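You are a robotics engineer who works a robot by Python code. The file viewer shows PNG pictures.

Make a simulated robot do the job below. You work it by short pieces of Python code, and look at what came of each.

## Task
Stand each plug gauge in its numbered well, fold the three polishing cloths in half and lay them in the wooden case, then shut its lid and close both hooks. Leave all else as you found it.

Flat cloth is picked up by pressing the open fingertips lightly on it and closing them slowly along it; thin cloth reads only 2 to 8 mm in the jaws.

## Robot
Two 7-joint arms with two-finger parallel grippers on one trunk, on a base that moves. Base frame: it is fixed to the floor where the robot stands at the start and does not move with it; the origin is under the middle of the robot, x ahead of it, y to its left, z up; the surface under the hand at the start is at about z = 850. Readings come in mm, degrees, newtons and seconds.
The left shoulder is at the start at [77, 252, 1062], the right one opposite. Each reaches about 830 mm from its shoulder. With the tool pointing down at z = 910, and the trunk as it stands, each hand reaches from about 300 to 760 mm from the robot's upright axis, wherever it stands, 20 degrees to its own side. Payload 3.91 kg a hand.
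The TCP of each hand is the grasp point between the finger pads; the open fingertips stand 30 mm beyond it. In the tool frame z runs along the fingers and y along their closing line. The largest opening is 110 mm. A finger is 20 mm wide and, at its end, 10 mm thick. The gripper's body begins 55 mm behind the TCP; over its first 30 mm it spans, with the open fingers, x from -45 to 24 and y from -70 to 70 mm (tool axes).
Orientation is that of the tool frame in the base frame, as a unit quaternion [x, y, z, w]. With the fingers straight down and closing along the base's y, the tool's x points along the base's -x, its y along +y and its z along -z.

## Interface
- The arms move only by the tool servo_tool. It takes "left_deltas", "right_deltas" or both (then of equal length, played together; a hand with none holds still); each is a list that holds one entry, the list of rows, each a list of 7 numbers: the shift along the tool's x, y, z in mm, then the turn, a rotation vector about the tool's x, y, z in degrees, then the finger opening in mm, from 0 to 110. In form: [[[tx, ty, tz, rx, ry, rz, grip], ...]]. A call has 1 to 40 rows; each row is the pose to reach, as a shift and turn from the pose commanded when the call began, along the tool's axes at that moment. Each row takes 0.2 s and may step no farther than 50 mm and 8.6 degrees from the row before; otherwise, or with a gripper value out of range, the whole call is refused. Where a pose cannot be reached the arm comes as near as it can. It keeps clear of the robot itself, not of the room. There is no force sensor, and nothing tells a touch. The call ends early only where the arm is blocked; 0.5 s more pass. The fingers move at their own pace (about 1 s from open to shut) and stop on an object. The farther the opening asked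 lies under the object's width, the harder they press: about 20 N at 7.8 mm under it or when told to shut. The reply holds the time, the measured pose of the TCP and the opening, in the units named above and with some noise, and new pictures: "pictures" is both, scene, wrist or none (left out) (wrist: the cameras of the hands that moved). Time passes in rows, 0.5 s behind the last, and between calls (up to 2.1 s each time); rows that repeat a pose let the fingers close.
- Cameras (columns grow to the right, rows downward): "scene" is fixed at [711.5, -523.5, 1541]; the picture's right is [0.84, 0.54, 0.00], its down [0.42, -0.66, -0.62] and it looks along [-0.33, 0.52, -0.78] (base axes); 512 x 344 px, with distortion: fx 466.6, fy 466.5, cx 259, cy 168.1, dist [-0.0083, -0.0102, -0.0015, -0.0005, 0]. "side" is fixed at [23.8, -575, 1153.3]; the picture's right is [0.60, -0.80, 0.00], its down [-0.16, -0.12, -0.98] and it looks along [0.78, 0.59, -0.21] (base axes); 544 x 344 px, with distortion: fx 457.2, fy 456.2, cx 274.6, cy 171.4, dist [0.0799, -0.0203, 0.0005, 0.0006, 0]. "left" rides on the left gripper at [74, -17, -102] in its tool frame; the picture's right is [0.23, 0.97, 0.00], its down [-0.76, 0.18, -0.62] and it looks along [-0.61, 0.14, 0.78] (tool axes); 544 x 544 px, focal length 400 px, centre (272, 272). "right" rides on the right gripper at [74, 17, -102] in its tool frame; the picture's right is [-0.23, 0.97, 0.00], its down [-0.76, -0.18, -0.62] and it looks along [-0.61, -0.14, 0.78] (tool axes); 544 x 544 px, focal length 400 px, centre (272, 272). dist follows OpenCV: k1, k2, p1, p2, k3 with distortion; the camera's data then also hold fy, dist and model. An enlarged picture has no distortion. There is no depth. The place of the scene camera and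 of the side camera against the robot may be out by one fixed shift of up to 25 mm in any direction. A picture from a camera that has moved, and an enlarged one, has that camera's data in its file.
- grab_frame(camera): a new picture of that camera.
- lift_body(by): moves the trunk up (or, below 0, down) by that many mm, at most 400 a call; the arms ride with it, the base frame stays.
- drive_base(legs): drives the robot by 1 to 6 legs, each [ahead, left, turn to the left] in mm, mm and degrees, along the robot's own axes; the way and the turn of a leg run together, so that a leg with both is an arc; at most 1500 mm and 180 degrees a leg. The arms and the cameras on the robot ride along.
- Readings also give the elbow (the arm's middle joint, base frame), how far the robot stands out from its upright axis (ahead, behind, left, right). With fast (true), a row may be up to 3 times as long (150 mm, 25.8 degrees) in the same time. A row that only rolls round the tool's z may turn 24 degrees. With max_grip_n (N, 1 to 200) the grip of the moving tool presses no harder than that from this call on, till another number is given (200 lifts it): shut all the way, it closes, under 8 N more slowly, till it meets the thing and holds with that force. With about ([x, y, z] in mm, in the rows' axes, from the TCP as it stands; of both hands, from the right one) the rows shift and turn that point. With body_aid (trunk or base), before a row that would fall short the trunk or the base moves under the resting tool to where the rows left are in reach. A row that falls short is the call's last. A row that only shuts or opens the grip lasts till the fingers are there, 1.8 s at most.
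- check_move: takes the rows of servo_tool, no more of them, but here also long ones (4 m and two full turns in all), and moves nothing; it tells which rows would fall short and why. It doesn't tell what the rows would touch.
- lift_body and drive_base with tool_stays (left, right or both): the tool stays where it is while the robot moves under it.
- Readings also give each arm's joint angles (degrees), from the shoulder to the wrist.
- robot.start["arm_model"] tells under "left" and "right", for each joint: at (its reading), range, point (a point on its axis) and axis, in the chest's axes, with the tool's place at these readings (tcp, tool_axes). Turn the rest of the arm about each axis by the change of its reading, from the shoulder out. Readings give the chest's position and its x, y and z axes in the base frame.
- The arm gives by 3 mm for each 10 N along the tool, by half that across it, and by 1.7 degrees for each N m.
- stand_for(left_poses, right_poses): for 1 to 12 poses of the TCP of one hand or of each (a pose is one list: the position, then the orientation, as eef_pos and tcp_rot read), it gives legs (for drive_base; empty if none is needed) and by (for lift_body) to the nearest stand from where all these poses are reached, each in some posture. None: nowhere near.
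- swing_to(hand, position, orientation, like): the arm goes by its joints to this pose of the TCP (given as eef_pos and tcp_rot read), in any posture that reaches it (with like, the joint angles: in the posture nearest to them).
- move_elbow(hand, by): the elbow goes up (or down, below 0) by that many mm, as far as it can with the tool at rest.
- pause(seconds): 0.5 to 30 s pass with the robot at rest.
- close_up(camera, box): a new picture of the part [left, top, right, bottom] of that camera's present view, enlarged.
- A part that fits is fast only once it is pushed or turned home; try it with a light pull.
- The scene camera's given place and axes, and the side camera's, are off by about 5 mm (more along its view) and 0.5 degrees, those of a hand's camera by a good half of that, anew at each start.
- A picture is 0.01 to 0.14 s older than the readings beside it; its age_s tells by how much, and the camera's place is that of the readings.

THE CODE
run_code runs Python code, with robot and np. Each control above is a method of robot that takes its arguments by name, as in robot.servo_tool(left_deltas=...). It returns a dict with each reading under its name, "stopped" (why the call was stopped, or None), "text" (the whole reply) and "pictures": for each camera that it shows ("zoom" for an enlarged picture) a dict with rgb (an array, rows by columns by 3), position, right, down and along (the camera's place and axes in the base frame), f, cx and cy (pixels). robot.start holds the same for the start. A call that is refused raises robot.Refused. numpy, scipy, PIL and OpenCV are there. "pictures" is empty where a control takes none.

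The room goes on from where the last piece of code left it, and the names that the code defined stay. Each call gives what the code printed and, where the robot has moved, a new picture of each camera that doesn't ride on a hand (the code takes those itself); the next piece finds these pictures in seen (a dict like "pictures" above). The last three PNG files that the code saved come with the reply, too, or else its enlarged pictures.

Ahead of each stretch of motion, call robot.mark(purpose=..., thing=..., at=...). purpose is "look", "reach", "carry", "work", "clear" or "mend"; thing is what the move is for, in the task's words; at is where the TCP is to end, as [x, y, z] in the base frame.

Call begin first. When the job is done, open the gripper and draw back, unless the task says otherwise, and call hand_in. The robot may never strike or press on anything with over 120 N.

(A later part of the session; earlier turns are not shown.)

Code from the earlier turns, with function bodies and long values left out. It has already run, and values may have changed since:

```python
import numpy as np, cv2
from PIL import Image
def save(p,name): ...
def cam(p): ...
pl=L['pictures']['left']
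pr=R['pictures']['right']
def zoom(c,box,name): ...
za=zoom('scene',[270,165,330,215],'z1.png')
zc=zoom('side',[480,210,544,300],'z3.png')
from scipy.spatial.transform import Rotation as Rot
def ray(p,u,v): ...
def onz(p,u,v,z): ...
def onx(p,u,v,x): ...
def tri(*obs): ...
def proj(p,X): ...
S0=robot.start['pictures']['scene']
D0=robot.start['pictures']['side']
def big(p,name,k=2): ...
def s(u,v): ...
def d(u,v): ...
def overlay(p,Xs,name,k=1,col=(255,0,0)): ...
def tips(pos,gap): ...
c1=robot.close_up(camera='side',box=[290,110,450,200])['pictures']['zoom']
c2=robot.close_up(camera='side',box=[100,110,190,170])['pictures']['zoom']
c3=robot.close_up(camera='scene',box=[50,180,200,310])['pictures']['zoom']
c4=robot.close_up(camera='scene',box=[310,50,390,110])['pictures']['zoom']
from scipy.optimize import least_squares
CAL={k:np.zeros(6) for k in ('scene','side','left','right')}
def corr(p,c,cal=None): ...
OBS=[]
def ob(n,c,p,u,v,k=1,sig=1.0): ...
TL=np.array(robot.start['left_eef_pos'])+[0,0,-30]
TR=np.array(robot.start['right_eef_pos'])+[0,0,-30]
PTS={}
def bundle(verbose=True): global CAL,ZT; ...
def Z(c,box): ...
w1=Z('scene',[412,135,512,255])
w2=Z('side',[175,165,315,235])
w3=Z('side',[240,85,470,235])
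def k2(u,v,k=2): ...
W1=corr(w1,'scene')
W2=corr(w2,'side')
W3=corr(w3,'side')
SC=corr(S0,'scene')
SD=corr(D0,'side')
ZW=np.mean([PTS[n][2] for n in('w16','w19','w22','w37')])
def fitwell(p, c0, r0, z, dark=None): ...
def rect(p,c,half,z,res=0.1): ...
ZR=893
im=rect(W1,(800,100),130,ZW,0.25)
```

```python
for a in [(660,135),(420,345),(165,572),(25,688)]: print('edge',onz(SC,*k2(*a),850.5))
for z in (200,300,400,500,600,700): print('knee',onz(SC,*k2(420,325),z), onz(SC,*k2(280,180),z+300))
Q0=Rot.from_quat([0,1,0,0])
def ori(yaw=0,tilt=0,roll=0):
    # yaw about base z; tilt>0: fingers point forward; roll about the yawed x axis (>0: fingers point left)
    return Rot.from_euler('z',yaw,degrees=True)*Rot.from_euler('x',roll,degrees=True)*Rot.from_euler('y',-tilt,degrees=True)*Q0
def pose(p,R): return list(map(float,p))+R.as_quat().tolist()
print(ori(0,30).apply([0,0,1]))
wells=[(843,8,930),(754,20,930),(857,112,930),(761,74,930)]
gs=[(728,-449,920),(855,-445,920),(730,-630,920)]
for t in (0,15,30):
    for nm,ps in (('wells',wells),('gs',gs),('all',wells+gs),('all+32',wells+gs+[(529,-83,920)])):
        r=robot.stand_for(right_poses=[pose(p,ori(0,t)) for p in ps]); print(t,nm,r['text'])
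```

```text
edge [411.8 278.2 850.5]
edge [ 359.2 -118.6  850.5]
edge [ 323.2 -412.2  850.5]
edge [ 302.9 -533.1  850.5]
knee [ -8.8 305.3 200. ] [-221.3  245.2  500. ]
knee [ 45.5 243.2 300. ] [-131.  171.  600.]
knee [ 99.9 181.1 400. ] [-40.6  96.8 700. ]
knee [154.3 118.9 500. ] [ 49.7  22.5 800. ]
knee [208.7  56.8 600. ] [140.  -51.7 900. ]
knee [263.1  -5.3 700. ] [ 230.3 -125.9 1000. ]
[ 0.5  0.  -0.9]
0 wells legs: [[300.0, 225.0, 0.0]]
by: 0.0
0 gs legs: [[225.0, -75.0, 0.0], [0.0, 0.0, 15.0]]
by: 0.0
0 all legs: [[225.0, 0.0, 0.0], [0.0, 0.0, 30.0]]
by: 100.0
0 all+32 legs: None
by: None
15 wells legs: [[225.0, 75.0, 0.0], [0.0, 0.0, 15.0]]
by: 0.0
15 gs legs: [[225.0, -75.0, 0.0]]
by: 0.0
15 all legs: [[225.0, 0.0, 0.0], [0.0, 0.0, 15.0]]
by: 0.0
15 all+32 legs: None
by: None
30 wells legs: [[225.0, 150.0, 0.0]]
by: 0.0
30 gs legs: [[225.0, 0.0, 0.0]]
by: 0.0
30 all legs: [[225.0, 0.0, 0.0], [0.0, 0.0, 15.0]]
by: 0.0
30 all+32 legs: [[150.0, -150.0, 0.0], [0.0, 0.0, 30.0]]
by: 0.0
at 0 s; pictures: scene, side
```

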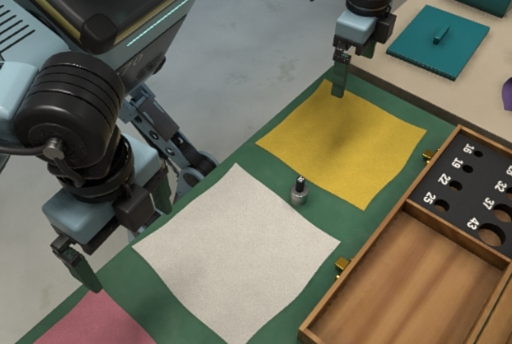

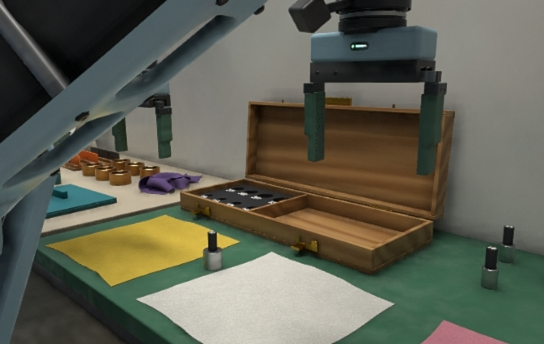

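```python
big(Z('scene',[60,0,300,250]),'a.png'); big(Z('side',[0,150,250,344]),'b.png')
r=robot.close_up(camera='right',box=[0,250,200,400])['pictures']['zoom']; save(r,'c.png')
```

```text
at 0 s; pictures: a.png, b.png, c.png
```

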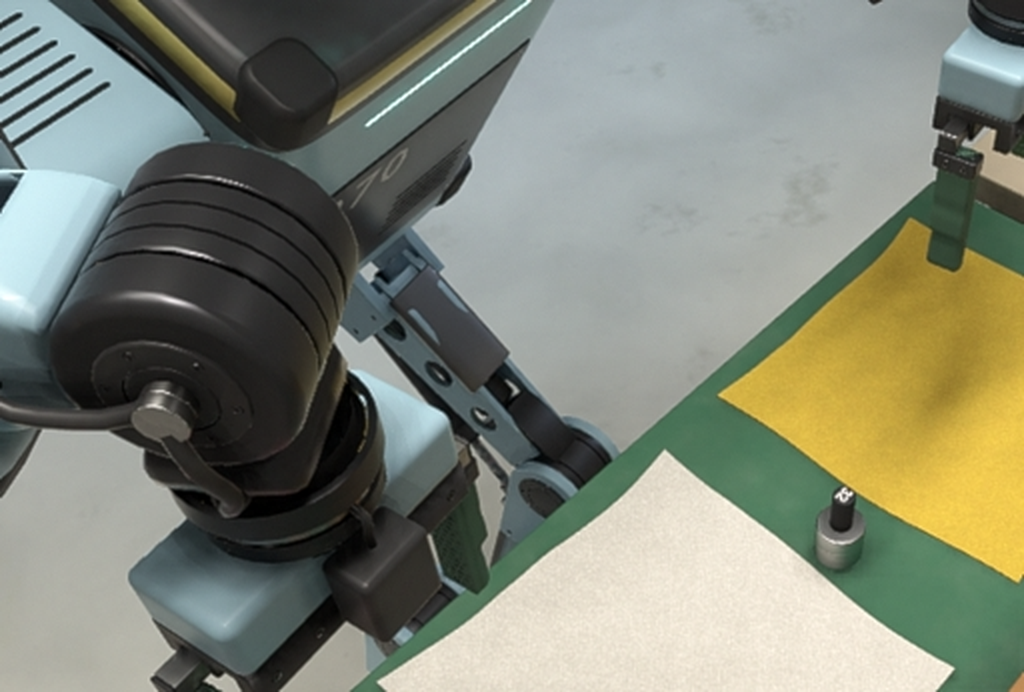

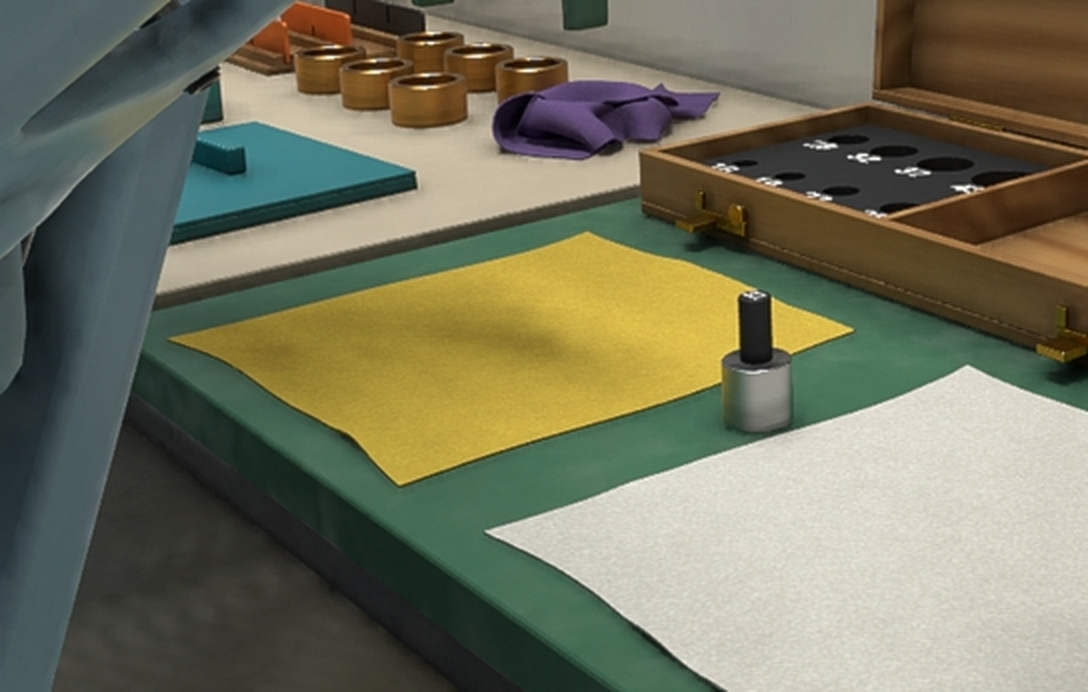

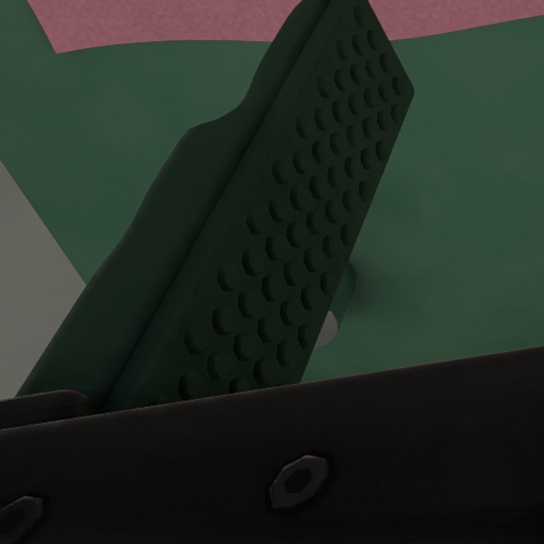

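```python
zt=corr(Z('scene',[60,0,300,250]),'scene')
def ony(p,u,v,y):
    o,d=ray(p,u,v); return o+d*(y-o[1])/d[1]
for n,a,y in [('knee cap R',(545,497),-45),('knee front',(590,465),0),('thigh cover lo',(492,372),0),('thigh cover hi',(412,287),0),('hip',(385,250),0),('chest low',(400,228),0),('chest light',(445,62),0)]:
    print(n,ony(zt,*k2(*a),y))
PR=corr(pr,'right'); rr=corr(r,'right')
print('g5 base',onz(rr,335,285,850.5),'top',onz(rr,318,328,880))
print('table right edge',onz(rr,0,160,850.5),onz(rr,85,282,850.5))
ZC=corr(zc,'side')
print('g22 base front',onz(ZC,300,305,850.5),'g25',onz(ZC,366,205,850.5),'big',onz(ZC,540,288,850.5))
print('g22 top',onz(ZC,312,147,910.7),'g25 top',onz(ZC,377,64,910.7))
print('g22 R',onz(PR,268,336,880.5), tri((ZC,305,223),(PR,268,336)))
print('Pfr',onz(PR,20,244,852.3),'Pnl',onz(SC,*k2(205,578),852.3),'Wnr',onz(SC,*k2(264,492),852.3))
```

```text
knee cap R [236.4 -45.  657.3]
knee front [252.2   0.  664.7]
thigh cover lo [154.3   0.  727.1]
thigh cover hi [ 79.5   0.  788.7]
hip [ 57.8   0.  819.5]
chest low [ 83.1   0.  855.2]
chest light [ 169.3    0.  1039.8]
g5 base [ 699.9 -632.7  850.5] top [ 696.1 -629.6  880. ]
table right edge [ 598.5 -734.4  850.5] [ 671.9 -743.6  850.5]
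g22 base front [ 713.8 -454.   850.5] g25 [ 829.9 -453.4  850.5] big [ 783.  -523.7  850.5]
g22 top [ 720.2 -451.7  910.7] g25 top [ 838.  -450.7  910.7]
g22 R [ 720.2 -450.7  880.5] (array([ 721.3, -451.2,  879.8]), [0.4, 0.4])
Pfr [ 554.2 -677.2  852.3] Pnl [ 354.4 -399.3  852.3] Wnr [ 342.  -316.5  852.3]
at 0 s; pictures: 036_zoom.png
```

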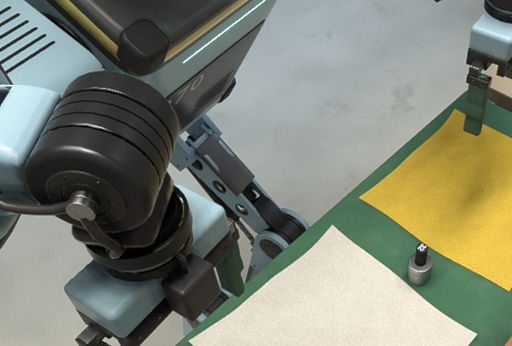

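```python
AM=robot.start['arm_model']
def fk(h,q,full=False):
    m=AM[h]; R=np.eye(3); t=np.zeros(3); pts=[]
    for i in range(7):
        a=np.array(m['axis'][i]); a=a/np.linalg.norm(a); p=np.array(m['point'][i])
        pts.append(R@p+t)
        Ri=Rot.from_rotvec(a*np.radians(q[i]-m['at'][i])).as_matrix()
        t=R@(p-Ri@p)+t; R=R@Ri
    P=R@np.array(m['tcp'])+t; A=R@np.array(m['tool_axes']).T
    return (P,A,pts) if full else (P,A)
CH0=np.array(robot.start['chest position']); CA0=np.array(robot.start['chest axes']).T
def chest(x,y,hd,dz=0):
    Rz=Rot.from_euler('z',hd,degrees=True).as_matrix()
    return Rz@(CH0*[1,0,1]+[0,0,dz])+[x,y,0], Rz@CA0
def ik(h,ch,p,R,q0,w=0.02):
    c,A=ch; pl_=A.T@(np.array(p)-c); Rl=A.T@R.as_matrix()
    lo,hi=np.array(AM[h]['range']).T; mid=(lo+hi)/2
    def res(q):
        P,M=fk(h,q); e=Rot.from_matrix(M.T@Rl).as_rotvec()
        return np.concatenate([P-pl_,e*300,w*(q-q0),2*((q-mid)/((hi-lo)/2))**6])
    so=least_squares(res,np.clip(q0,lo+1,hi-1),bounds=(lo,hi))
    P,M,pts=fk(h,so.x,True)
    return so.x, np.linalg.norm(so.fun[:6]), c+A@pts[3]
qR=np.array(robot.start['right_joint angles']); qL=np.array(robot.start['left_joint angles'])
P,A=fk('right',qR); print(CH0+CA0@P)
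C3=corr(c3,'scene')
for z in (1150,1170): print('box',onz(C3,*k2(565,275),z),onz(C3,*k2(670,170),z))
print('wall',onz(SD,*k2(880,462),850.5),onz(SD,*k2(1080,505),850.5))
YAW=-7.7
tg={'g32':(529,-83,20),'g22':(721,-451,YAW),'g25':(838,-451,YAW),'gb':(795,-535,YAW),'g5':(700,-632,YAW),'w22':(761,74,YAW),'w32':(857,112,YAW),'w43':(843,8,YAW),'w28':(862,158,YAW),'w16':(774,171,YAW)}
for st in [(190,-100,25),(190,-60,20),(190,-120,30)]:
    print(st)
    for n,(x,y,yw) in tg.items():
        q,e,el=ik('right',chest(*st),(x,y,925),ori(yw,12),qR); print('  ',n,q.round(0),round(e,1),el.round(0))
```

```text
[ 457.5 -381.7 1093.5]
box [ 497.6 -395.3 1150. ] [ 499.  -367.2 1150. ]
box [ 509.  -402.2 1170. ] [ 510.3 -375.5 1170. ]
wall [ 925.5 -317.3  850.5] [ 916.6 -486.8  850.5]
(190, -100, 25)
   g32 [-33. 146.  80. 144.  96. -81. 114.] 13.1 [ 677. -327. 1181.]
   g22 [ -23.   71.   73.  124.   81. -102.   47.] 0.0 [ 446. -616. 1007.]
   g25 [  6.  88.  36.  99.  82. -91.  40.] 0.0 [ 530. -587. 1058.]
   gb [-15.  75.  66. 100.  77. -99.  28.] 0.0 [ 474. -608. 1013.]
   g5 [ -34.   59.   89.  103.   79. -100.   12.] 0.0 [ 372. -625. 1003.]
   w22 [-52. 147.  90. 100.  83. -87.  99.] 71.7 [ 699. -313. 1092.]
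   w32 [-53. 147.  90.  88.  81. -80.  87.] 117.0 [ 699. -313. 1085.]
   w43 [-52. 147.  90.  86.  82. -89.  85.] 29.4 [ 699. -313. 1089.]
   w28 [-54. 147.  90.  89.  80. -76.  88.] 155.8 [ 699. -313. 1083.]
   w16 [-53. 147.  90.  99.  81. -78.  98.] 154.4 [ 699. -313. 1087.]
(190, -60, 20)
   g32 [-31. 144.  78. 144.  97. -79. 106.] 21.5 [ 651. -342. 1186.]
   g22 [ -15.   75.   64.  118.   80. -100.   41.] 0.0 [ 428. -591. 1012.]
   g25 [ 11. 102.  19.  93.  94. -77.  35.] 0.0 [ 511. -556. 1123.]
   gb [ -3.  82.  51.  93.  79. -95.  23.] 0.0 [ 463. -583. 1030.]
   g5 [-28.  66.  83.  95.  78. -99.   8.] 0.0 [ 372. -599. 1005.]
   w22 [-52. 147.  90. 102.  83. -86.  96.] 76.2 [ 678. -317. 1092.]
   w32 [-53. 147.  90.  91.  81. -79.  85.] 124.9 [ 679. -316. 1085.]
   w43 [-52. 147.  90.  88.  82. -88.  82.] 37.9 [ 678. -316. 1089.]
   w28 [-54. 147.  90.  92.  80. -75.  86.] 163.5 [ 679. -316. 1083.]
   w16 [-53. 147.  90. 102.  81. -77.  96.] 159.1 [ 679. -316. 1087.]
(190, -120, 30)
   g32 [-32. 145.  79. 144.  97. -81. 117.] 17.1 [ 693. -310. 1185.]
   g22 [ -31.   65.   82.  128.   82. -102.   48.] 0.0 [ 452. -622. 1005.]
   g25 [ -7.  80.  55. 104.  78. -98.  41.] 0.0 [ 541. -592. 1024.]
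   gb [ -25.   69.   78.  104.   77. -100.   29.] 0.0 [ 478. -615. 1006.]
   g5 [-39.  52.  94. 106.  81. -99.  13.] 0.0 [ 372. -628. 1004.]
   w22 [-52. 147.  90.  97.  83. -90. 101.] 50.0 [ 715. -288. 1092.]
   w32 [-53. 147.  90.  84.  81. -83.  89.] 92.8 [ 716. -288. 1086.]
   w43 [-52. 147.  90.  82.  82. -92.  86.] 5.0 [ 715. -288. 1091.]
   w28 [-54. 147.  90.  85.  80. -79.  89.] 131.6 [ 716. -288. 1084.]
   w16 [-53. 147.  90.  96.  81. -81. 100.] 132.3 [ 716. -288. 1087.]
at 0 s; pictures: none, as the robot has not moved
```

```python
qR2=np.array([110,35,74,85,-98,-105,-60.])
for s0 in ([133,20,74,84,-99,-110,-68],[110,35,-74,85,98,-105,60],[110,35,74,85,-98,105,60]):
    P,A=fk('right',np.array(s0,float)); print(s0,CH0+CA0@P,(CA0@A)[:,2],(CA0@A)[:,0])
rng=np.random.default_rng(0)
def ikall(h,ch,p,R,n=12):
    lo,hi=np.array(AM[h]['range']).T; out=[]
    for i in range(n):
        q,e,el=ik(h,ch,p,R,lo+(hi-lo)*rng.uniform(.1,.9,7),w=0.0)
        if e<1 and not any(np.abs(q-o[0]).max()<8 for o in out): out.append((q,e,el))
    return out
for n in ('w32','g22'):
    x,y,yw=tg[n]
    for q,e,el in ikall('right',chest(190,-100,25),(x,y,925),ori(yw,12)): print(n,q.round(0),el.round(0))
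```

```text
[133, 20, 74, 84, -99, -110, -68] [ 323.7 -664.8 1012.1] [ 0.   0.1 -1. ] [-0.8  0.6  0. ]
[110, 35, -74, 85, 98, -105, 60] [ 527.3 -191.1  866.3] [-0.3  0.1 -0.9] [-0.9  0.1  0.3]
[110, 35, 74, 85, -98, 105, 60] [ 335.5 -668.2 1264.2] [0.6 0.4 0.7] [ 0.5 -0.8  0. ]
w32 [ 131.    4. -100.   45.   91.  -86.   74.] [ 664. -150. 1106.]
w32 [ 131.    4. -100.   45.  -88.   86. -106.] [ 664. -150. 1108.]
g22 [137.  -9.  91. 124.  90.  81.  96.] [ 651. -140. 1143.]
g22 [-38.  72.  84. 124.  83. -97.  48.] [ 440. -620. 1033.]
g22 [ 81. 116. -52. 124.  94. -72.  48.] [ 425. -611. 1157.]
g22 [  83.  115.  -53.  124.  -86.   73. -132.] [ 425. -612. 1152.]
g22 [ -38.   72.   84.  124.  -97.   96. -132.] [ 440. -621. 1033.]
g22 [136.  -9.  91. 124. -90. -81. -84.] [ 651. -140. 1142.]
at 0 s; pictures: none, as the robot has not moved
```

```python
G=[[(311*np.cos(a),311*np.sin(a),z) for a in np.linspace(0,2*np.pi,60)] for z in (0,200)]+[np.array([0,0,z]) for z in range(0,1100,100)]
overlay(SC,G,'a.png',2)
qB=np.array([125,40,-75,85,95,-90,60.])
for st in [(190,-40,10),(190,-40,15),(190,-80,20),(200,-100,25)]:
    print(st)
    for n,(x,y,yw) in tg.items():
        q,e,el=ik('right',chest(*st),(x,y,925),ori(yw,12),qB); print('  ',n,q.round(0),round(e,1),el.round(0))
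```

```text
(190, -40, 10)
   g32 [133.  33. -88. 143.  90. -89. 101.] 0.1 [ 623. -376. 1120.]
   g22 [120.  87. -79. 111.  85. -89.  41.] 0.0 [ 414. -592. 1066.]
   g25 [124.  68. -84.  83.  83. -88.  32.] 0.0 [ 509. -543. 1070.]
   gb [122.  79. -81.  84.  85. -87.  22.] 0.0 [ 454. -576. 1066.]
   g5 [119.  97. -79.  89.  88. -86.   9.] 0.0 [ 356. -606. 1069.]
   w22 [130.   5. -93.  75.  86. -89.  87.] 0.0 [ 636. -217. 1107.]
   w32 [127. -21. -89.  15.  82. -87.  53.] 1.1 [ 580.  -80. 1088.]
   w43 [128.  11. -92.  64.  84. -88.  71.] 0.0 [ 641. -248. 1097.]
   w28 [127. -23. -90.  15.  83. -84.  56.] 29.0 [ 571.  -69. 1086.]
   w16 [128. -17. -91.  40.  84. -89.  75.] 0.1 [ 590.  -96. 1094.]
(190, -40, 15)
   g32 [136.  36. -90. 144.  93. -88. 103.] 15.3 [ 642. -359. 1132.]
   g22 [119.  96. -78. 114.  86. -88.  41.] 0.0 [ 411. -587. 1069.]
   g25 [122.  77. -82.  87.  83. -88.  32.] 0.0 [ 510. -545. 1067.]
   gb [120.  88. -79.  87.  85. -87.  21.] 0.0 [ 454. -574. 1066.]
   g5 [118. 106. -79.  90.  89. -85.   8.] 0.0 [ 356. -596. 1072.]
   w22 [131.  13. -93.  82.  86. -90.  91.] 0.0 [ 658. -223. 1109.]
   w32 [128.  -3. -91.  41.  84. -88.  67.] 0.0 [ 635. -130. 1092.]
   w43 [129.  20. -92.  73.  84. -89.  76.] 0.0 [ 662. -260. 1098.]
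   w28 [127. -20. -89.  11.  81. -86.  54.] 9.5 [ 583.  -47. 1087.]
   w16 [129.  -7. -93.  53.  86. -90.  82.] 0.0 [ 625. -112. 1099.]
(190, -80, 20)
   g32 [136.  34. -90. 144.  92. -89. 110.] 8.5 [ 671. -343. 1132.]
   g22 [118. 102. -77. 120.  86. -89.  46.] 0.0 [ 427. -615. 1072.]
   g25 [121.  84. -80.  95.  83. -89.  38.] 0.0 [ 523. -576. 1066.]
   gb [118.  96. -78.  96.  86. -87.  27.] 0.0 [ 460. -605. 1068.]
   g5 [119. 114. -80.  99.  90. -85.  13.] 0.0 [ 355. -624. 1074.]
   w22 [131.  14. -94.  80.  87. -90.  94.] 0.0 [ 673. -225. 1109.]
   w32 [128.  -2. -91.  39.  83. -89.  69.] 0.0 [ 644. -137. 1092.]
   w43 [129.  21. -93.  73.  84. -89.  79.] 0.0 [ 680. -269. 1099.]
   w28 [127. -18. -89.  11.  81. -86.  57.] 13.0 [ 590.  -61. 1087.]
   w16 [129.  -7. -93.  49.  85. -90.  83.] 0.0 [ 630. -114. 1098.]
(200, -100, 25)
   g32 [138.  32. -92. 144.  95. -89. 116.] 17.3 [ 700. -314. 1144.]
   g22 [117. 110. -77. 126.  87. -88.  49.] 0.0 [ 433. -625. 1076.]
   g25 [119.  93. -78. 102.  84. -89.  41.] 0.0 [ 531. -592. 1067.]
   gb [118. 105. -78. 102.  87. -86.  30.] 0.0 [ 463. -618. 1073.]
   g5 [120. 124. -81. 105.  90. -85.  14.] 0.0 [ 355. -629. 1072.]
   w22 [131.  18. -95.  85.  87. -91.  99.] 0.0 [ 700. -228. 1111.]
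   w32 [128.   6. -93.  49.  84. -89.  76.] 0.0 [ 679. -158. 1095.]
   w43 [130.  27. -93.  80.  85. -90.  85.] 0.0 [ 708. -280. 1100.]
   w28 [127. -13. -90.  17.  82. -88.  62.] 0.4 [ 621.  -69. 1088.]
   w16 [129.  -1. -94.  55.  86. -91.  89.] 0.0 [ 659. -123. 1102.]
at 0 s; pictures: a.png
```

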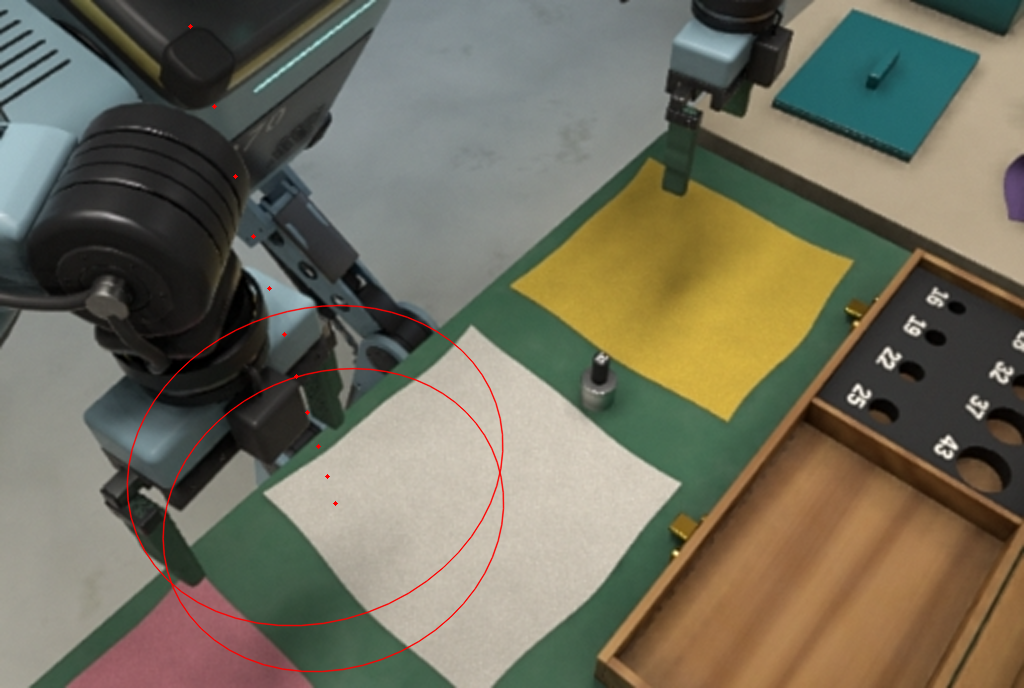

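```python
LAST=dict(robot.start)
CMD={}
def sync(r=None,hands=('left','right')):
    r=r or LAST
    for h in hands: CMD[h]=[np.array(r[h+'_eef_pos'],float),Rot.from_quat(r[h+'_tcp_rot']),CMD[h][2] if h in CMD else 110.]
sync()
def meas(h,r=None):
    r=r or LAST; return np.array(r[h+'_eef_pos'],float),Rot.from_quat(r[h+'_tcp_rot'])
def dense(start,wps,blend=0.0,n=60):
    # polyline through poses with rounded corners; returns function of s in [0,len(wps)]
    P=[start]+[list(w) for w in wps]
    for i in range(1,len(P)):
        if P[i][1] is None: P[i][1]=P[i-1][1]
        if P[i][2] is None: P[i][2]=P[i-1][2]
    R0=P[0][1]
    V=np.array([np.concatenate([p[0],np.degrees((p[1]*R0.inv()).as_rotvec()),[p[2]]]) for p in P])
    out=[V[0]]
    for i in range(1,len(V)):
        if i<len(V)-1 and blend>0:
            la=np.linalg.norm(V[i,:3]-V[i-1,:3]); lb=np.linalg.norm(V[i+1,:3]-V[i,:3])
            a=V[i]+(V[i-1]-V[i])*min(.5,blend/max(la,1e-6)); b=V[i]+(V[i+1]-V[i])*min(.5,blend/max(lb,1e-6))
            s0=out[-1].copy()
            out+=[s0+(a-s0)*t for t in np.linspace(0,1,n)[1:]]
            out+=[(1-t)**2*a+2*t*(1-t)*V[i]+t*t*b for t in np.linspace(0,1,n)[1:]]
        else:
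            s0=out[-1].copy(); out+=[s0+(V[i]-s0)*t for t in np.linspace(0,1,n)[1:]]
    return np.array(out),R0
def plan(paths,v=38,w=7,blend=40,ease=2.0,nmin=1,gv=25):
    D={h:dense(CMD[h],paths[h],blend) for h in paths}
    cost=None
    for h,(A,R0) in D.items():
        dA=np.diff(A,axis=0); c=np.max([np.linalg.norm(dA[:,:3],axis=1)/v,np.linalg.norm(dA[:,3:6],axis=1)/w,np.abs(dA[:,6])/gv],axis=0)
        cost=c if cost is None else np.maximum(cost,c)
    S=np.concatenate([[0],np.cumsum(cost+1e-9)]); tot=S[-1]
    N=max(nmin,int(np.ceil(tot+ease))); e=min(ease,N/2)
    t=np.arange(1,N+1.)
    if e>0:
        f=np.where(t<e,t*t/(2*e),np.where(t>N-e,N-e-(N-t)**2/(2*e),t-e/2))/(N-e)
    else: f=t/N
    out={}
    for h,(A,R0) in D.items():
        B=np.array([np.interp(f*tot,S,A[:,j]) for j in range(7)]).T
        out[h]=[[b[:3],Rot.from_rotvec(np.radians(b[3:6]))*R0,b[6]] for b in B]
    return out
def torows(h,poses):
    p0,R0,_=CMD[h]
    return [list(map(float,np.concatenate([R0.inv().apply(p-p0),np.degrees((R0.inv()*R).as_rotvec()),[np.clip(g,0,110)]]))) for p,R,g in poses]
def check(pl_):
    r=robot.check_move(**{h+'_deltas':[torows(h,ps)] for h,ps in pl_.items()}); print('CHECK',r['text']); return r
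def report(r,hands=('left','right')):
    print('t',r['t'],'stopped',r['stopped'])
    for h in hands:
        p,R=meas(h,r); print(h,p,'err',p-CMD[h][0],'rot err',np.degrees((R*CMD[h][1].inv()).as_rotvec()),'gap',r[h+'_finger_gap'],'q',np.round(r[h+'_joint angles']).tolist(),'elb',r[h+'_elbow'])
def play(pl_,pictures='none',**kw):
    global LAST
    n=len(next(iter(pl_.values())))
    for i in range(0,n,40):
        a={h+'_deltas':[torows(h,ps[i:i+40])] for h,ps in pl_.items()}
        if pictures!='none': a['pictures']=pictures
        r=robot.servo_tool(**a,**kw); LAST=r
        for h,ps in pl_.items(): CMD[h]=list(ps[i:i+40][-1])
        report(r,list(pl_))
        if r['stopped']:
            print(r['text']); sync(r,list(pl_)); raise RuntimeError('stopped')
    return r
def grab(c): return robot.grab_frame(camera=c)['pictures'][c]
TILT=20
def gpose(xy,zb,yaw,tilt=TILT):
    # TCP that holds a gauge whose foot is at (xy, zb)
    R=ori(yaw,tilt); cross=np.array([xy[0],xy[1],zb+50.5])
    return cross-18*R.apply([0,0,1]),R
ZTAB=850.5
p,R=gpose((529.4,-83.1),ZTAB+42,YAW)
pl_=plan({'left':[(p+[0,25,45],ori(YAW,17),60),(p,R,50)]})
print(len(pl_['left']),p); c=check(pl_)
```

```text
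8 [523.3 -82.3 959.9]
CHECK every row is in reach
at 0 s; pictures: scene, side
```

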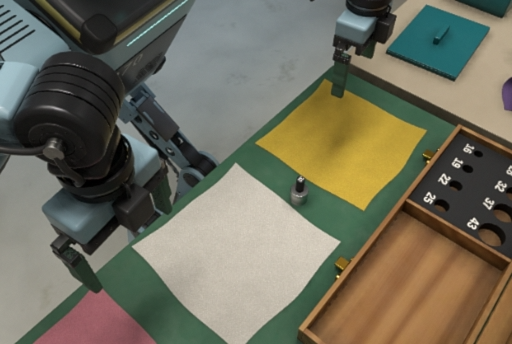

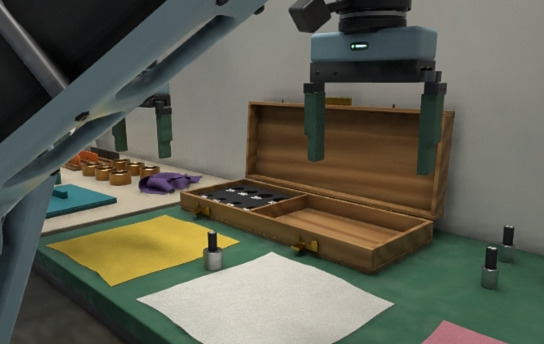

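```python
robot.mark(purpose='reach',thing='plug gauge 32',at=gpose((529.4,-83.1),ZTAB,YAW)[0].tolist())
r=play(pl_)
l1=grab('left'); L1=corr(l1,'left')
def circ(c,r,n=48): return [np.array(c)+[r*np.cos(a),r*np.sin(a),0] for a in np.linspace(0,2*np.pi,n,endpoint=False)]
def gauge_lines(xy,zb,dia,hd=14): return [circ((*xy,zb),dia/2),circ((*xy,zb+30),dia/2),circ((*xy,zb+60),hd/2)]
overlay(L1,gauge_lines((529.4,-83.1),ZTAB,32),'a.png',2)
u,v=proj(L1,(529.4,-83.1,880)); l1z=Z('left',[u-80,v-80,u+80,v+80]); overlay(corr(l1z,'left'),gauge_lines((529.4,-83.1),ZTAB,32),'b.png',2)
```

```text
t 2.3 stopped None
left [523.8 -83.  960.5] err [ 0.5 -0.7  0.6] rot err [-0.  -0.1  0. ] gap 50.1 q [132.0, 1.0, -88.0, 86.0, 80.0, -88.0, 78.0] elb [405.8, 228.7, 1123.0]
at 2 s; pictures: scene, side, a.png, b.png
```

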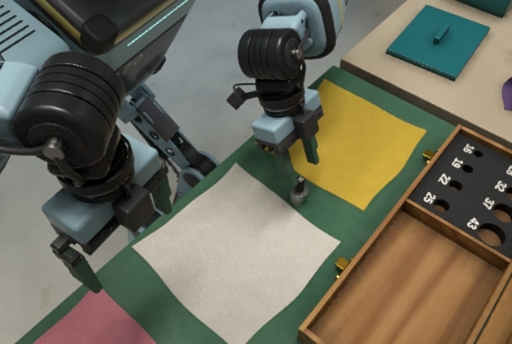

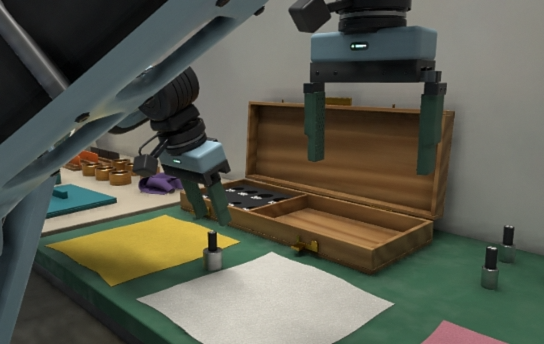

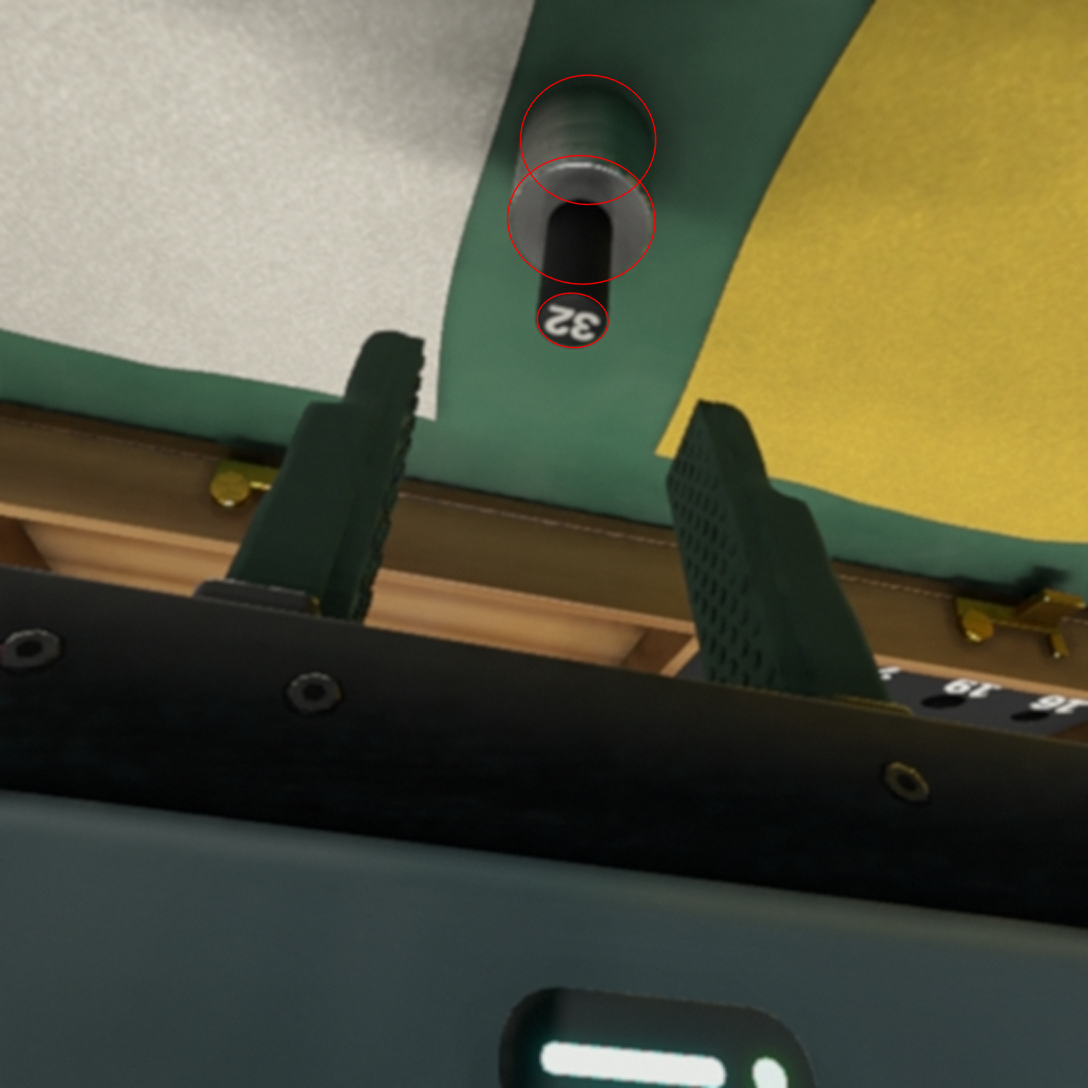

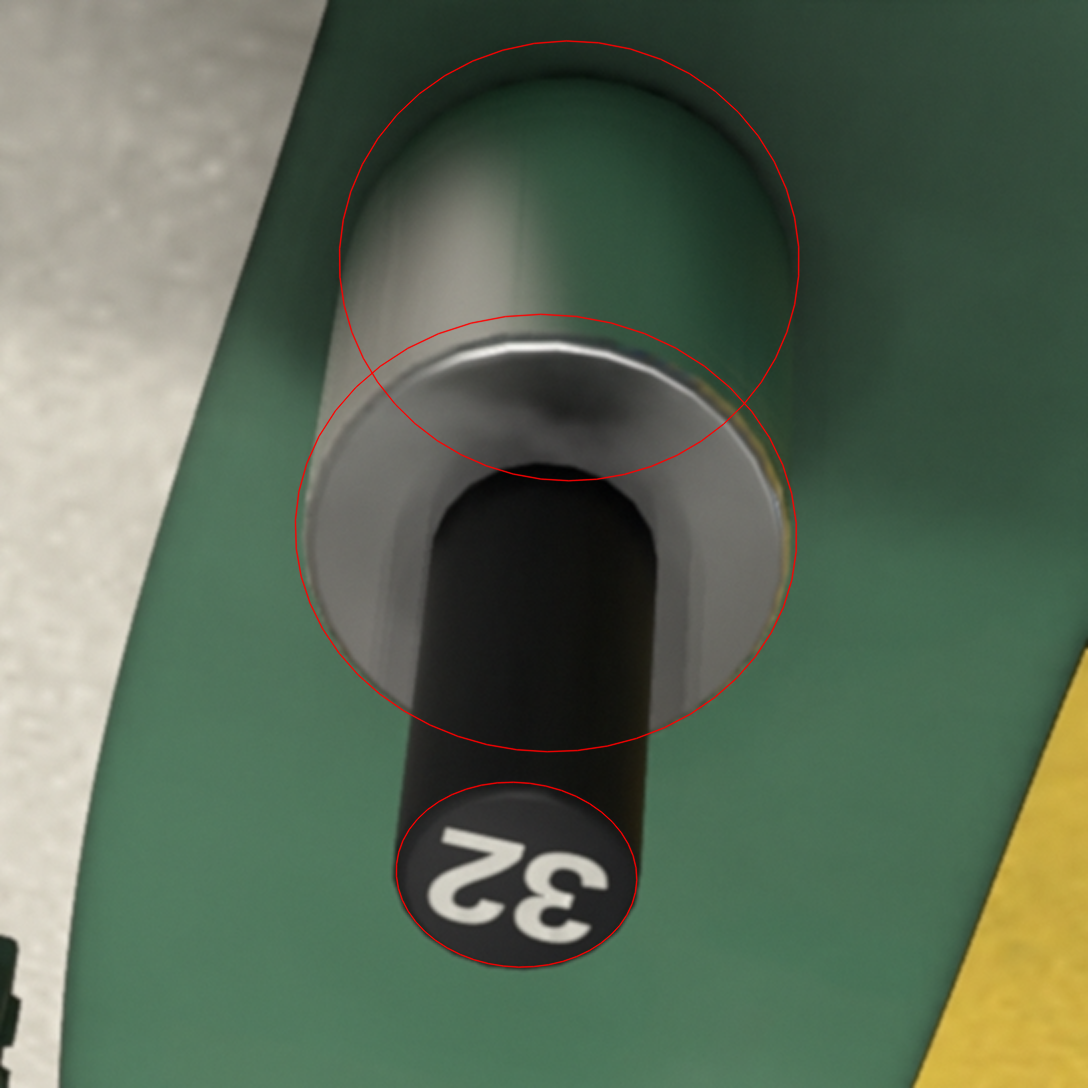

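```python
ob('tWfl','left',l1,437,420,2,.6); ob('tYfr','left',l1,656,456,2,.6); ob('g32','left',l1z,516,877,2,1.5)
ob('g32','scene',za,261,97,1,2)
p_,R_=meas('left'); g=LAST['left_finger_gap']/2
ob(p_+R_.apply([10,-g,30]),'left',l1,425,340,2,1.5); ob(p_+R_.apply([10,g,30]),'left',l1,699,400,2,1.5); ob(p_+R_.apply([-10,g,30]),'left',l1,666,480,2,1.5)
bundle()
G32=PTS['g32'][:2]
p,R=gpose(G32,851,YAW)
r=play(plan({'left':[(p,R,30)]},v=18,gv=10))
l2=grab('left'); l2z=Z('left',[190,70,390,270]); 
overlay(corr(l2z,'left'),gauge_lines(G32,851,32),'a.png',2)
s2z=Z('scene',[257,150,342,207]); d2z=Z('side',[167,215,257,275])
overlay(corr(s2z,'scene'),gauge_lines(G32,851,32),'b.png',2);overlay(corr(d2z,'side'),gauge_lines(G32,851,32),'c.png',2)
```

```text
cloth z 852.4786929379052 shift [11.3 -8.7  3.5]
scene [11.5, -7.0, 4.27, 0.08, 0.43, -0.03]
side [11.61, -11.0, 3.02, -0.03, -0.42, 0.3]
left [-2.77, 0.65, 0.35, -0.01, -0.04, 0.04]
right [-3.33, -0.06, -0.46, -0.07, -0.01, -0.03]
cFL [720.4 210.3 892.8]
cFR [ 650.4 -303.6  893.2]
g32 [529.9 -82.9 910.2]
tPfl [ 586.6 -431.   852.3]
tWfl [ 634.1 -122.1  852.5]
tWfr [ 588.6 -366.8  852.5]
tWnl [389.  -74.6 852.6]
tYfl [668.9 204.4 852.5]
tYfr [640.3 -44.  852.6]
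tYnl [422.  234.4 852.4]
tYnr [392.9 -10.3 852.4]
w16 [773.9 170.4 879.6]
w19 [767.7 123.7 879.4]
w22 [760.9  74.  879.6]
w37 [850.1  62.3 879.3]
[('tip', 'side', [-1.6, -0.2]), ('tip', 'left', [1.6, 0.6]), ('tip', 'left', [-0.4, 2.1])]
t 4.0 stopped None
left [522.6 -83.9 918.2] err [-1.2 -1.9 -0.2] rot err [-0.  -0.1  0. ] gap 30.4 q [128.0, 2.0, -91.0, 88.0, 76.0, -86.0, 80.0] elb [407.6, 230.7, 1095.3]
at 4 s; pictures: scene, side, a.png, b.png, c.png
```

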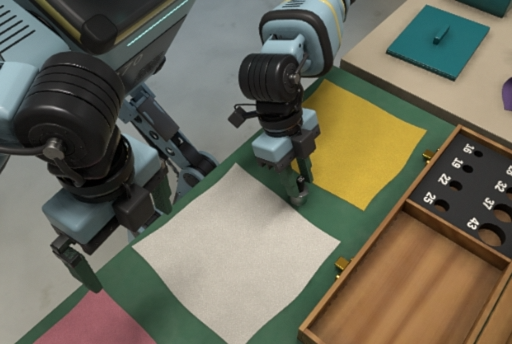

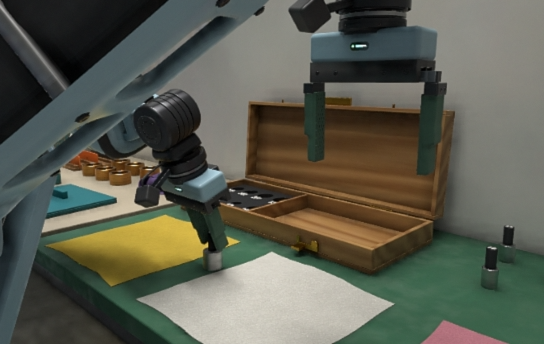

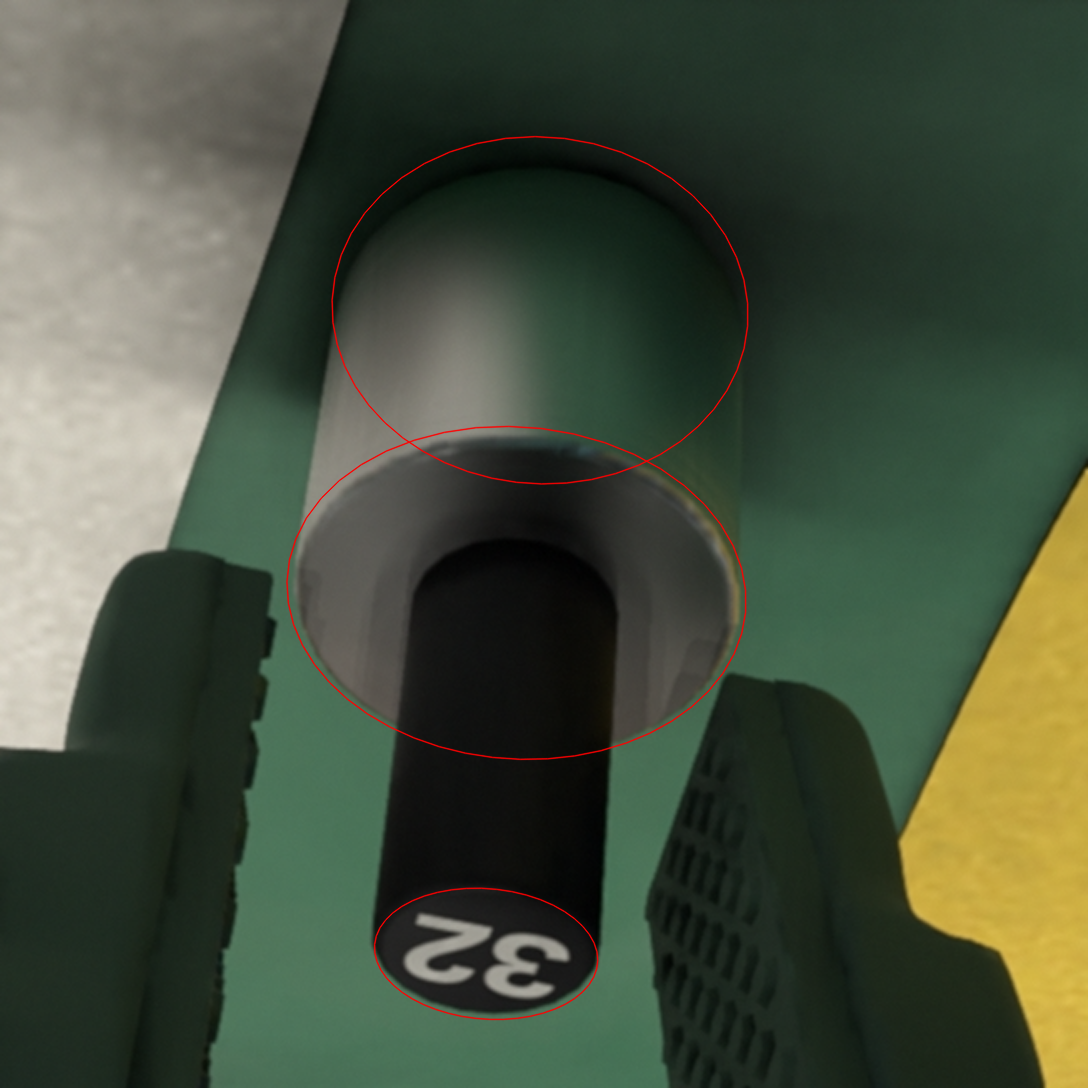

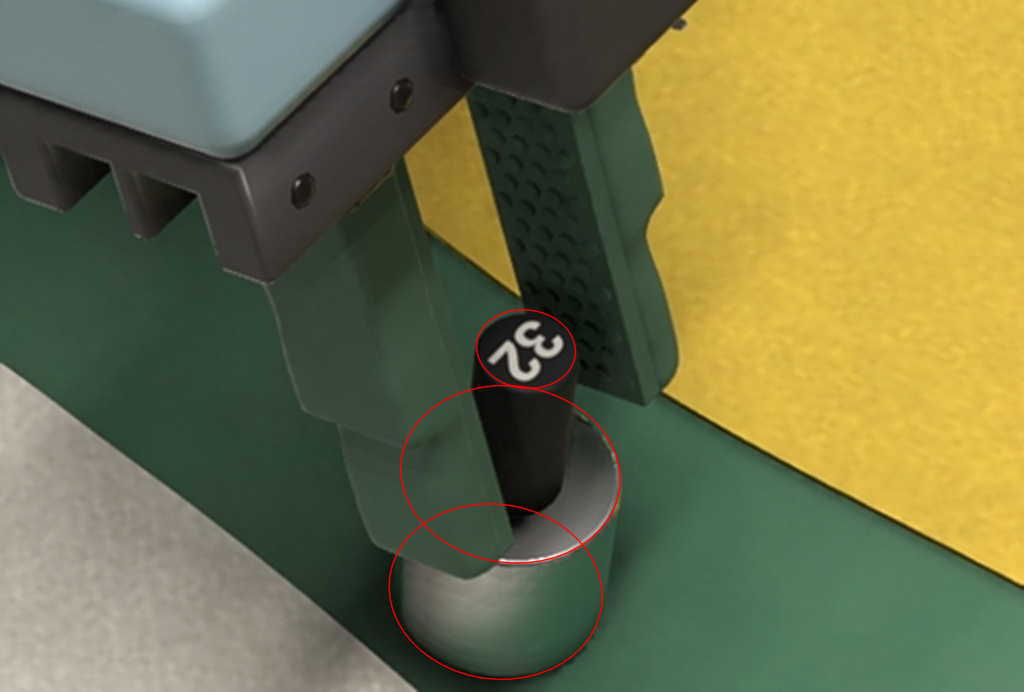

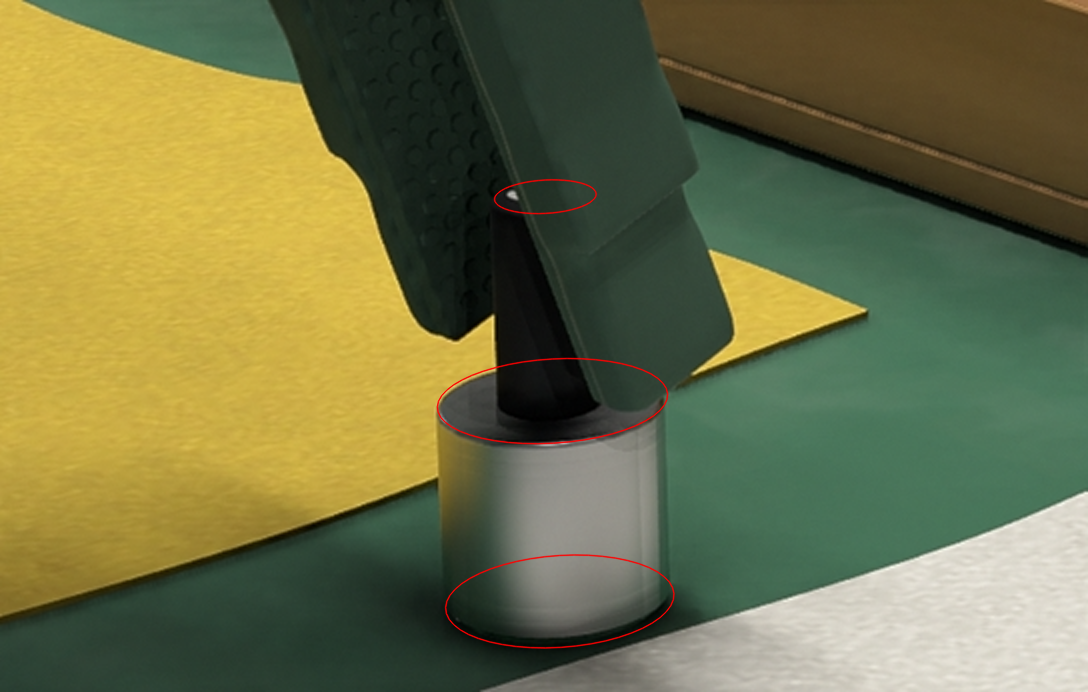

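```python
p,R,_=CMD['left']; p=p+[1.0,1.5,0]
r=play({'left':[[p,R,20],[p,R,0],[p,R,0]]})
GRASP=meas('left')
l3z=Z('left',[190,70,390,270]); overlay(corr(l3z,'left'),gauge_lines(G32,851,31.6),'a.png',2)
```

```text
t 4.9 stopped None
left [524.7 -81.2 918.9] err [-0.1 -0.7  0.5] rot err [0.1 0.  0.1] gap 14.4 q [128.0, 2.0, -91.0, 88.0, 76.0, -85.0, 79.0] elb [409.2, 233.3, 1096.8]
at 5 s; pictures: scene, side, a.png
```

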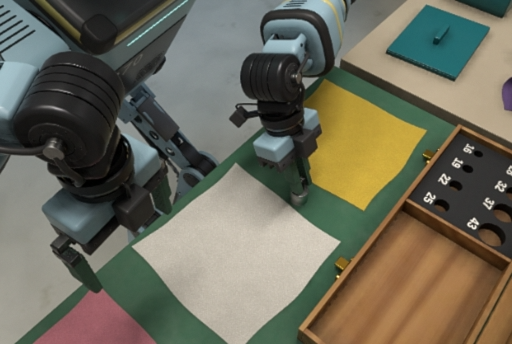

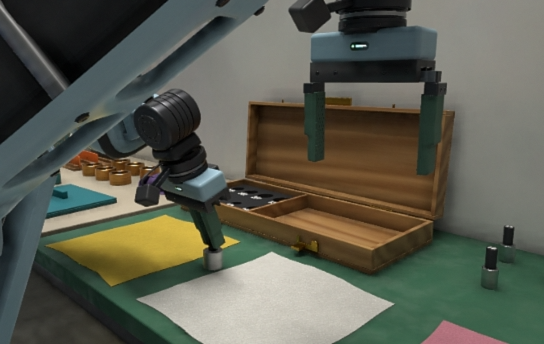

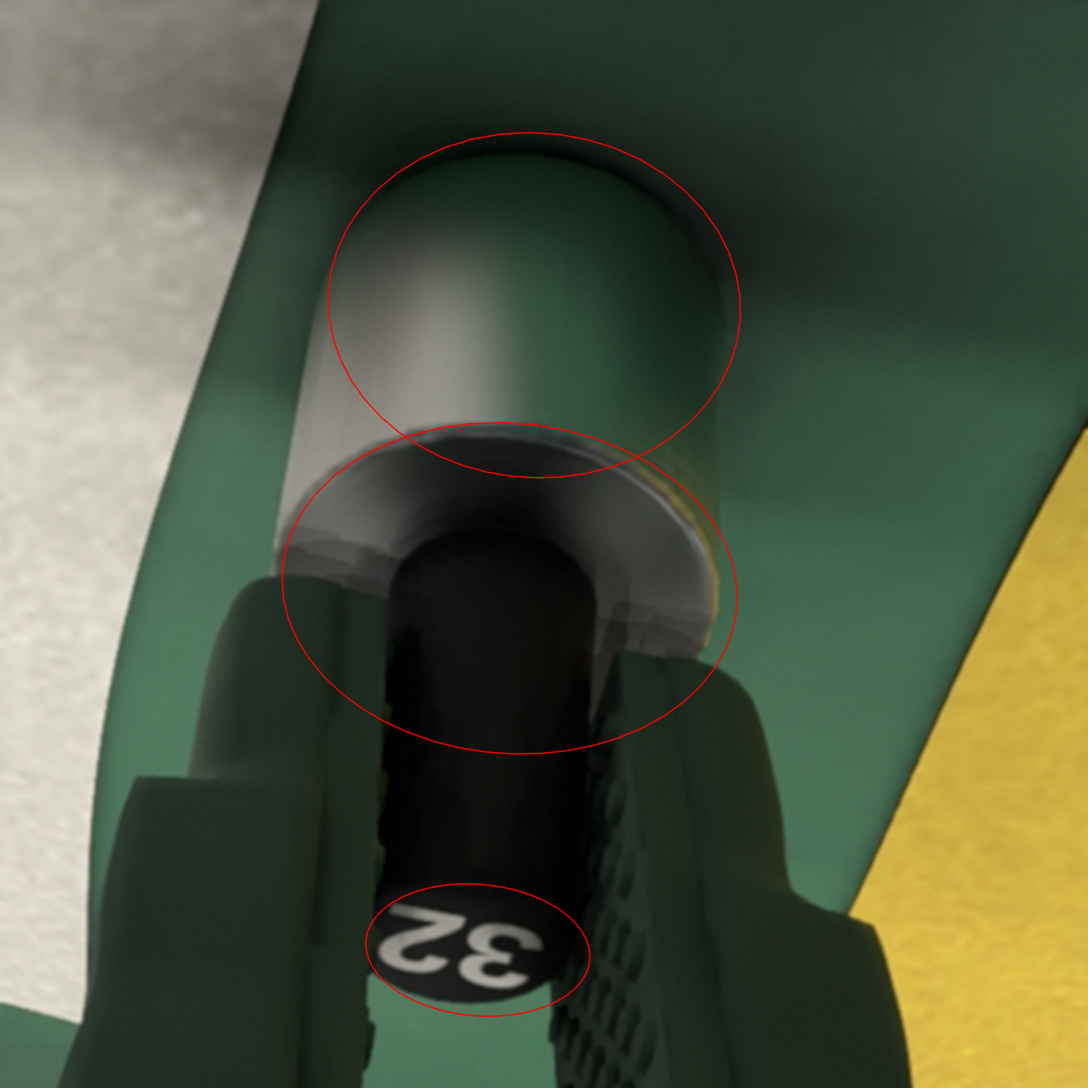

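```python
ps=np.array([grab('left')['position'] for i in range(8)]); print(ps.mean(0),ps.std(0).round(2).tolist())
robot.mark(purpose='carry',thing='plug gauge 32',at=gpose((856.8,111.7),859.5,YAW)[0].tolist())
p,R,_=CMD['left']
r=play(plan({'left':[(p+[0,0,30],R,0),(p+[15,15,80],ori(YAW-8,TILT),0)]},v=30,blend=20))
r=robot.drive_base(legs=[[188,-65,15]]); LAST=r; print(r['text']); sync(r)
```

```text
[418.7 -84.7 989.6] [0.0, 0.0, 0.0]
t 6.3 stopped None
left [540.3 -64.6 998.3] err [ 0.5  0.9 -0.1] rot err [-0.   0.1  0.1] gap 14.4 q [134.0, 5.0, -85.0, 85.0, 83.0, -88.0, 65.0] elb [403.4, 244.6, 1134.1]
t: 8.2
left_eef_pos: [735.2, 34.5, 997.2]
left_tcp_rot: [0.006, 0.985, -0.001, 0.172]
left_finger_gap: 14.4
left_joint angles: [134.3, 4.7, -85.2, 84.9, 83.4, -88.4, 65.1]
left_elbow: [522.2, 304.0, 1135.5]
right_eef_pos: [736.9, -294.7, 1094.0]
right_tcp_rot: [-0.13, 0.992, 0.001, 0.0]
right_finger_gap: 110.2
right_joint angles: [11.0, 126.8, 35.8, 99.7, 125.0, -92.5, 28.8]
right_elbow: [496.8, -488.1, 1253.9]
trunk travel left (down, up): [-325.0, 189.0]
robot x, y, heading: [196.1, -46.7, 14.9]
stands out: [566.0, 311.0, 318.0, 588.0]
chest position: [254.4, -25.6, 1073.0]
chest axes: [[0.8171, 0.2173, -0.534], [-0.2569, 0.9664, 0.0002], [0.5161, 0.137, 0.8455]]
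at 8 s; pictures: scene, side
```

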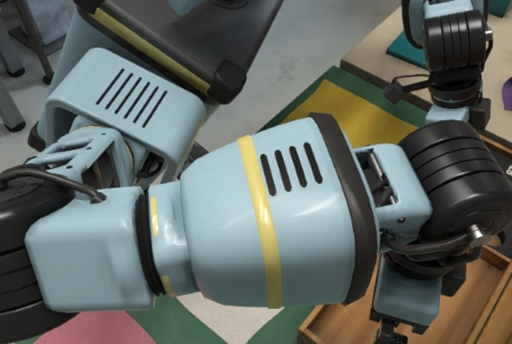

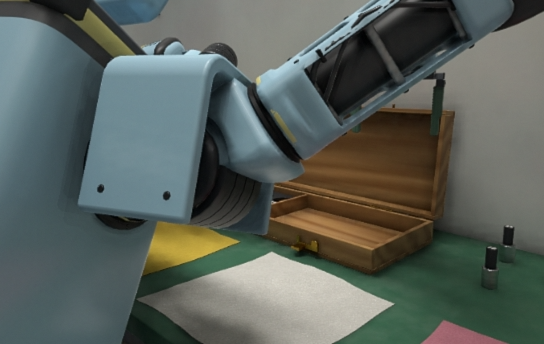

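```python
WELL={16:PTS['w16'][:2],19:PTS['w19'][:2],22:PTS['w22'][:2],37:PTS['w37'][:2],25:np.array([753.7,19.4]),43:np.array([843.1,7.2]),32:np.array([856.7,111.7]),28:np.array([862.5,157.3])}
ZW=879.5
def well_lines(): return [circ((*WELL[k],ZW),k/2+.7) for k in WELL]
l4=grab('left'); overlay(corr(l4,'left'),well_lines(),'a.png',2)
r4=grab('right'); overlay(corr(r4,'right'),well_lines(),'b.png',2)
```

```text
at 8 s; pictures: a.png, b.png
```

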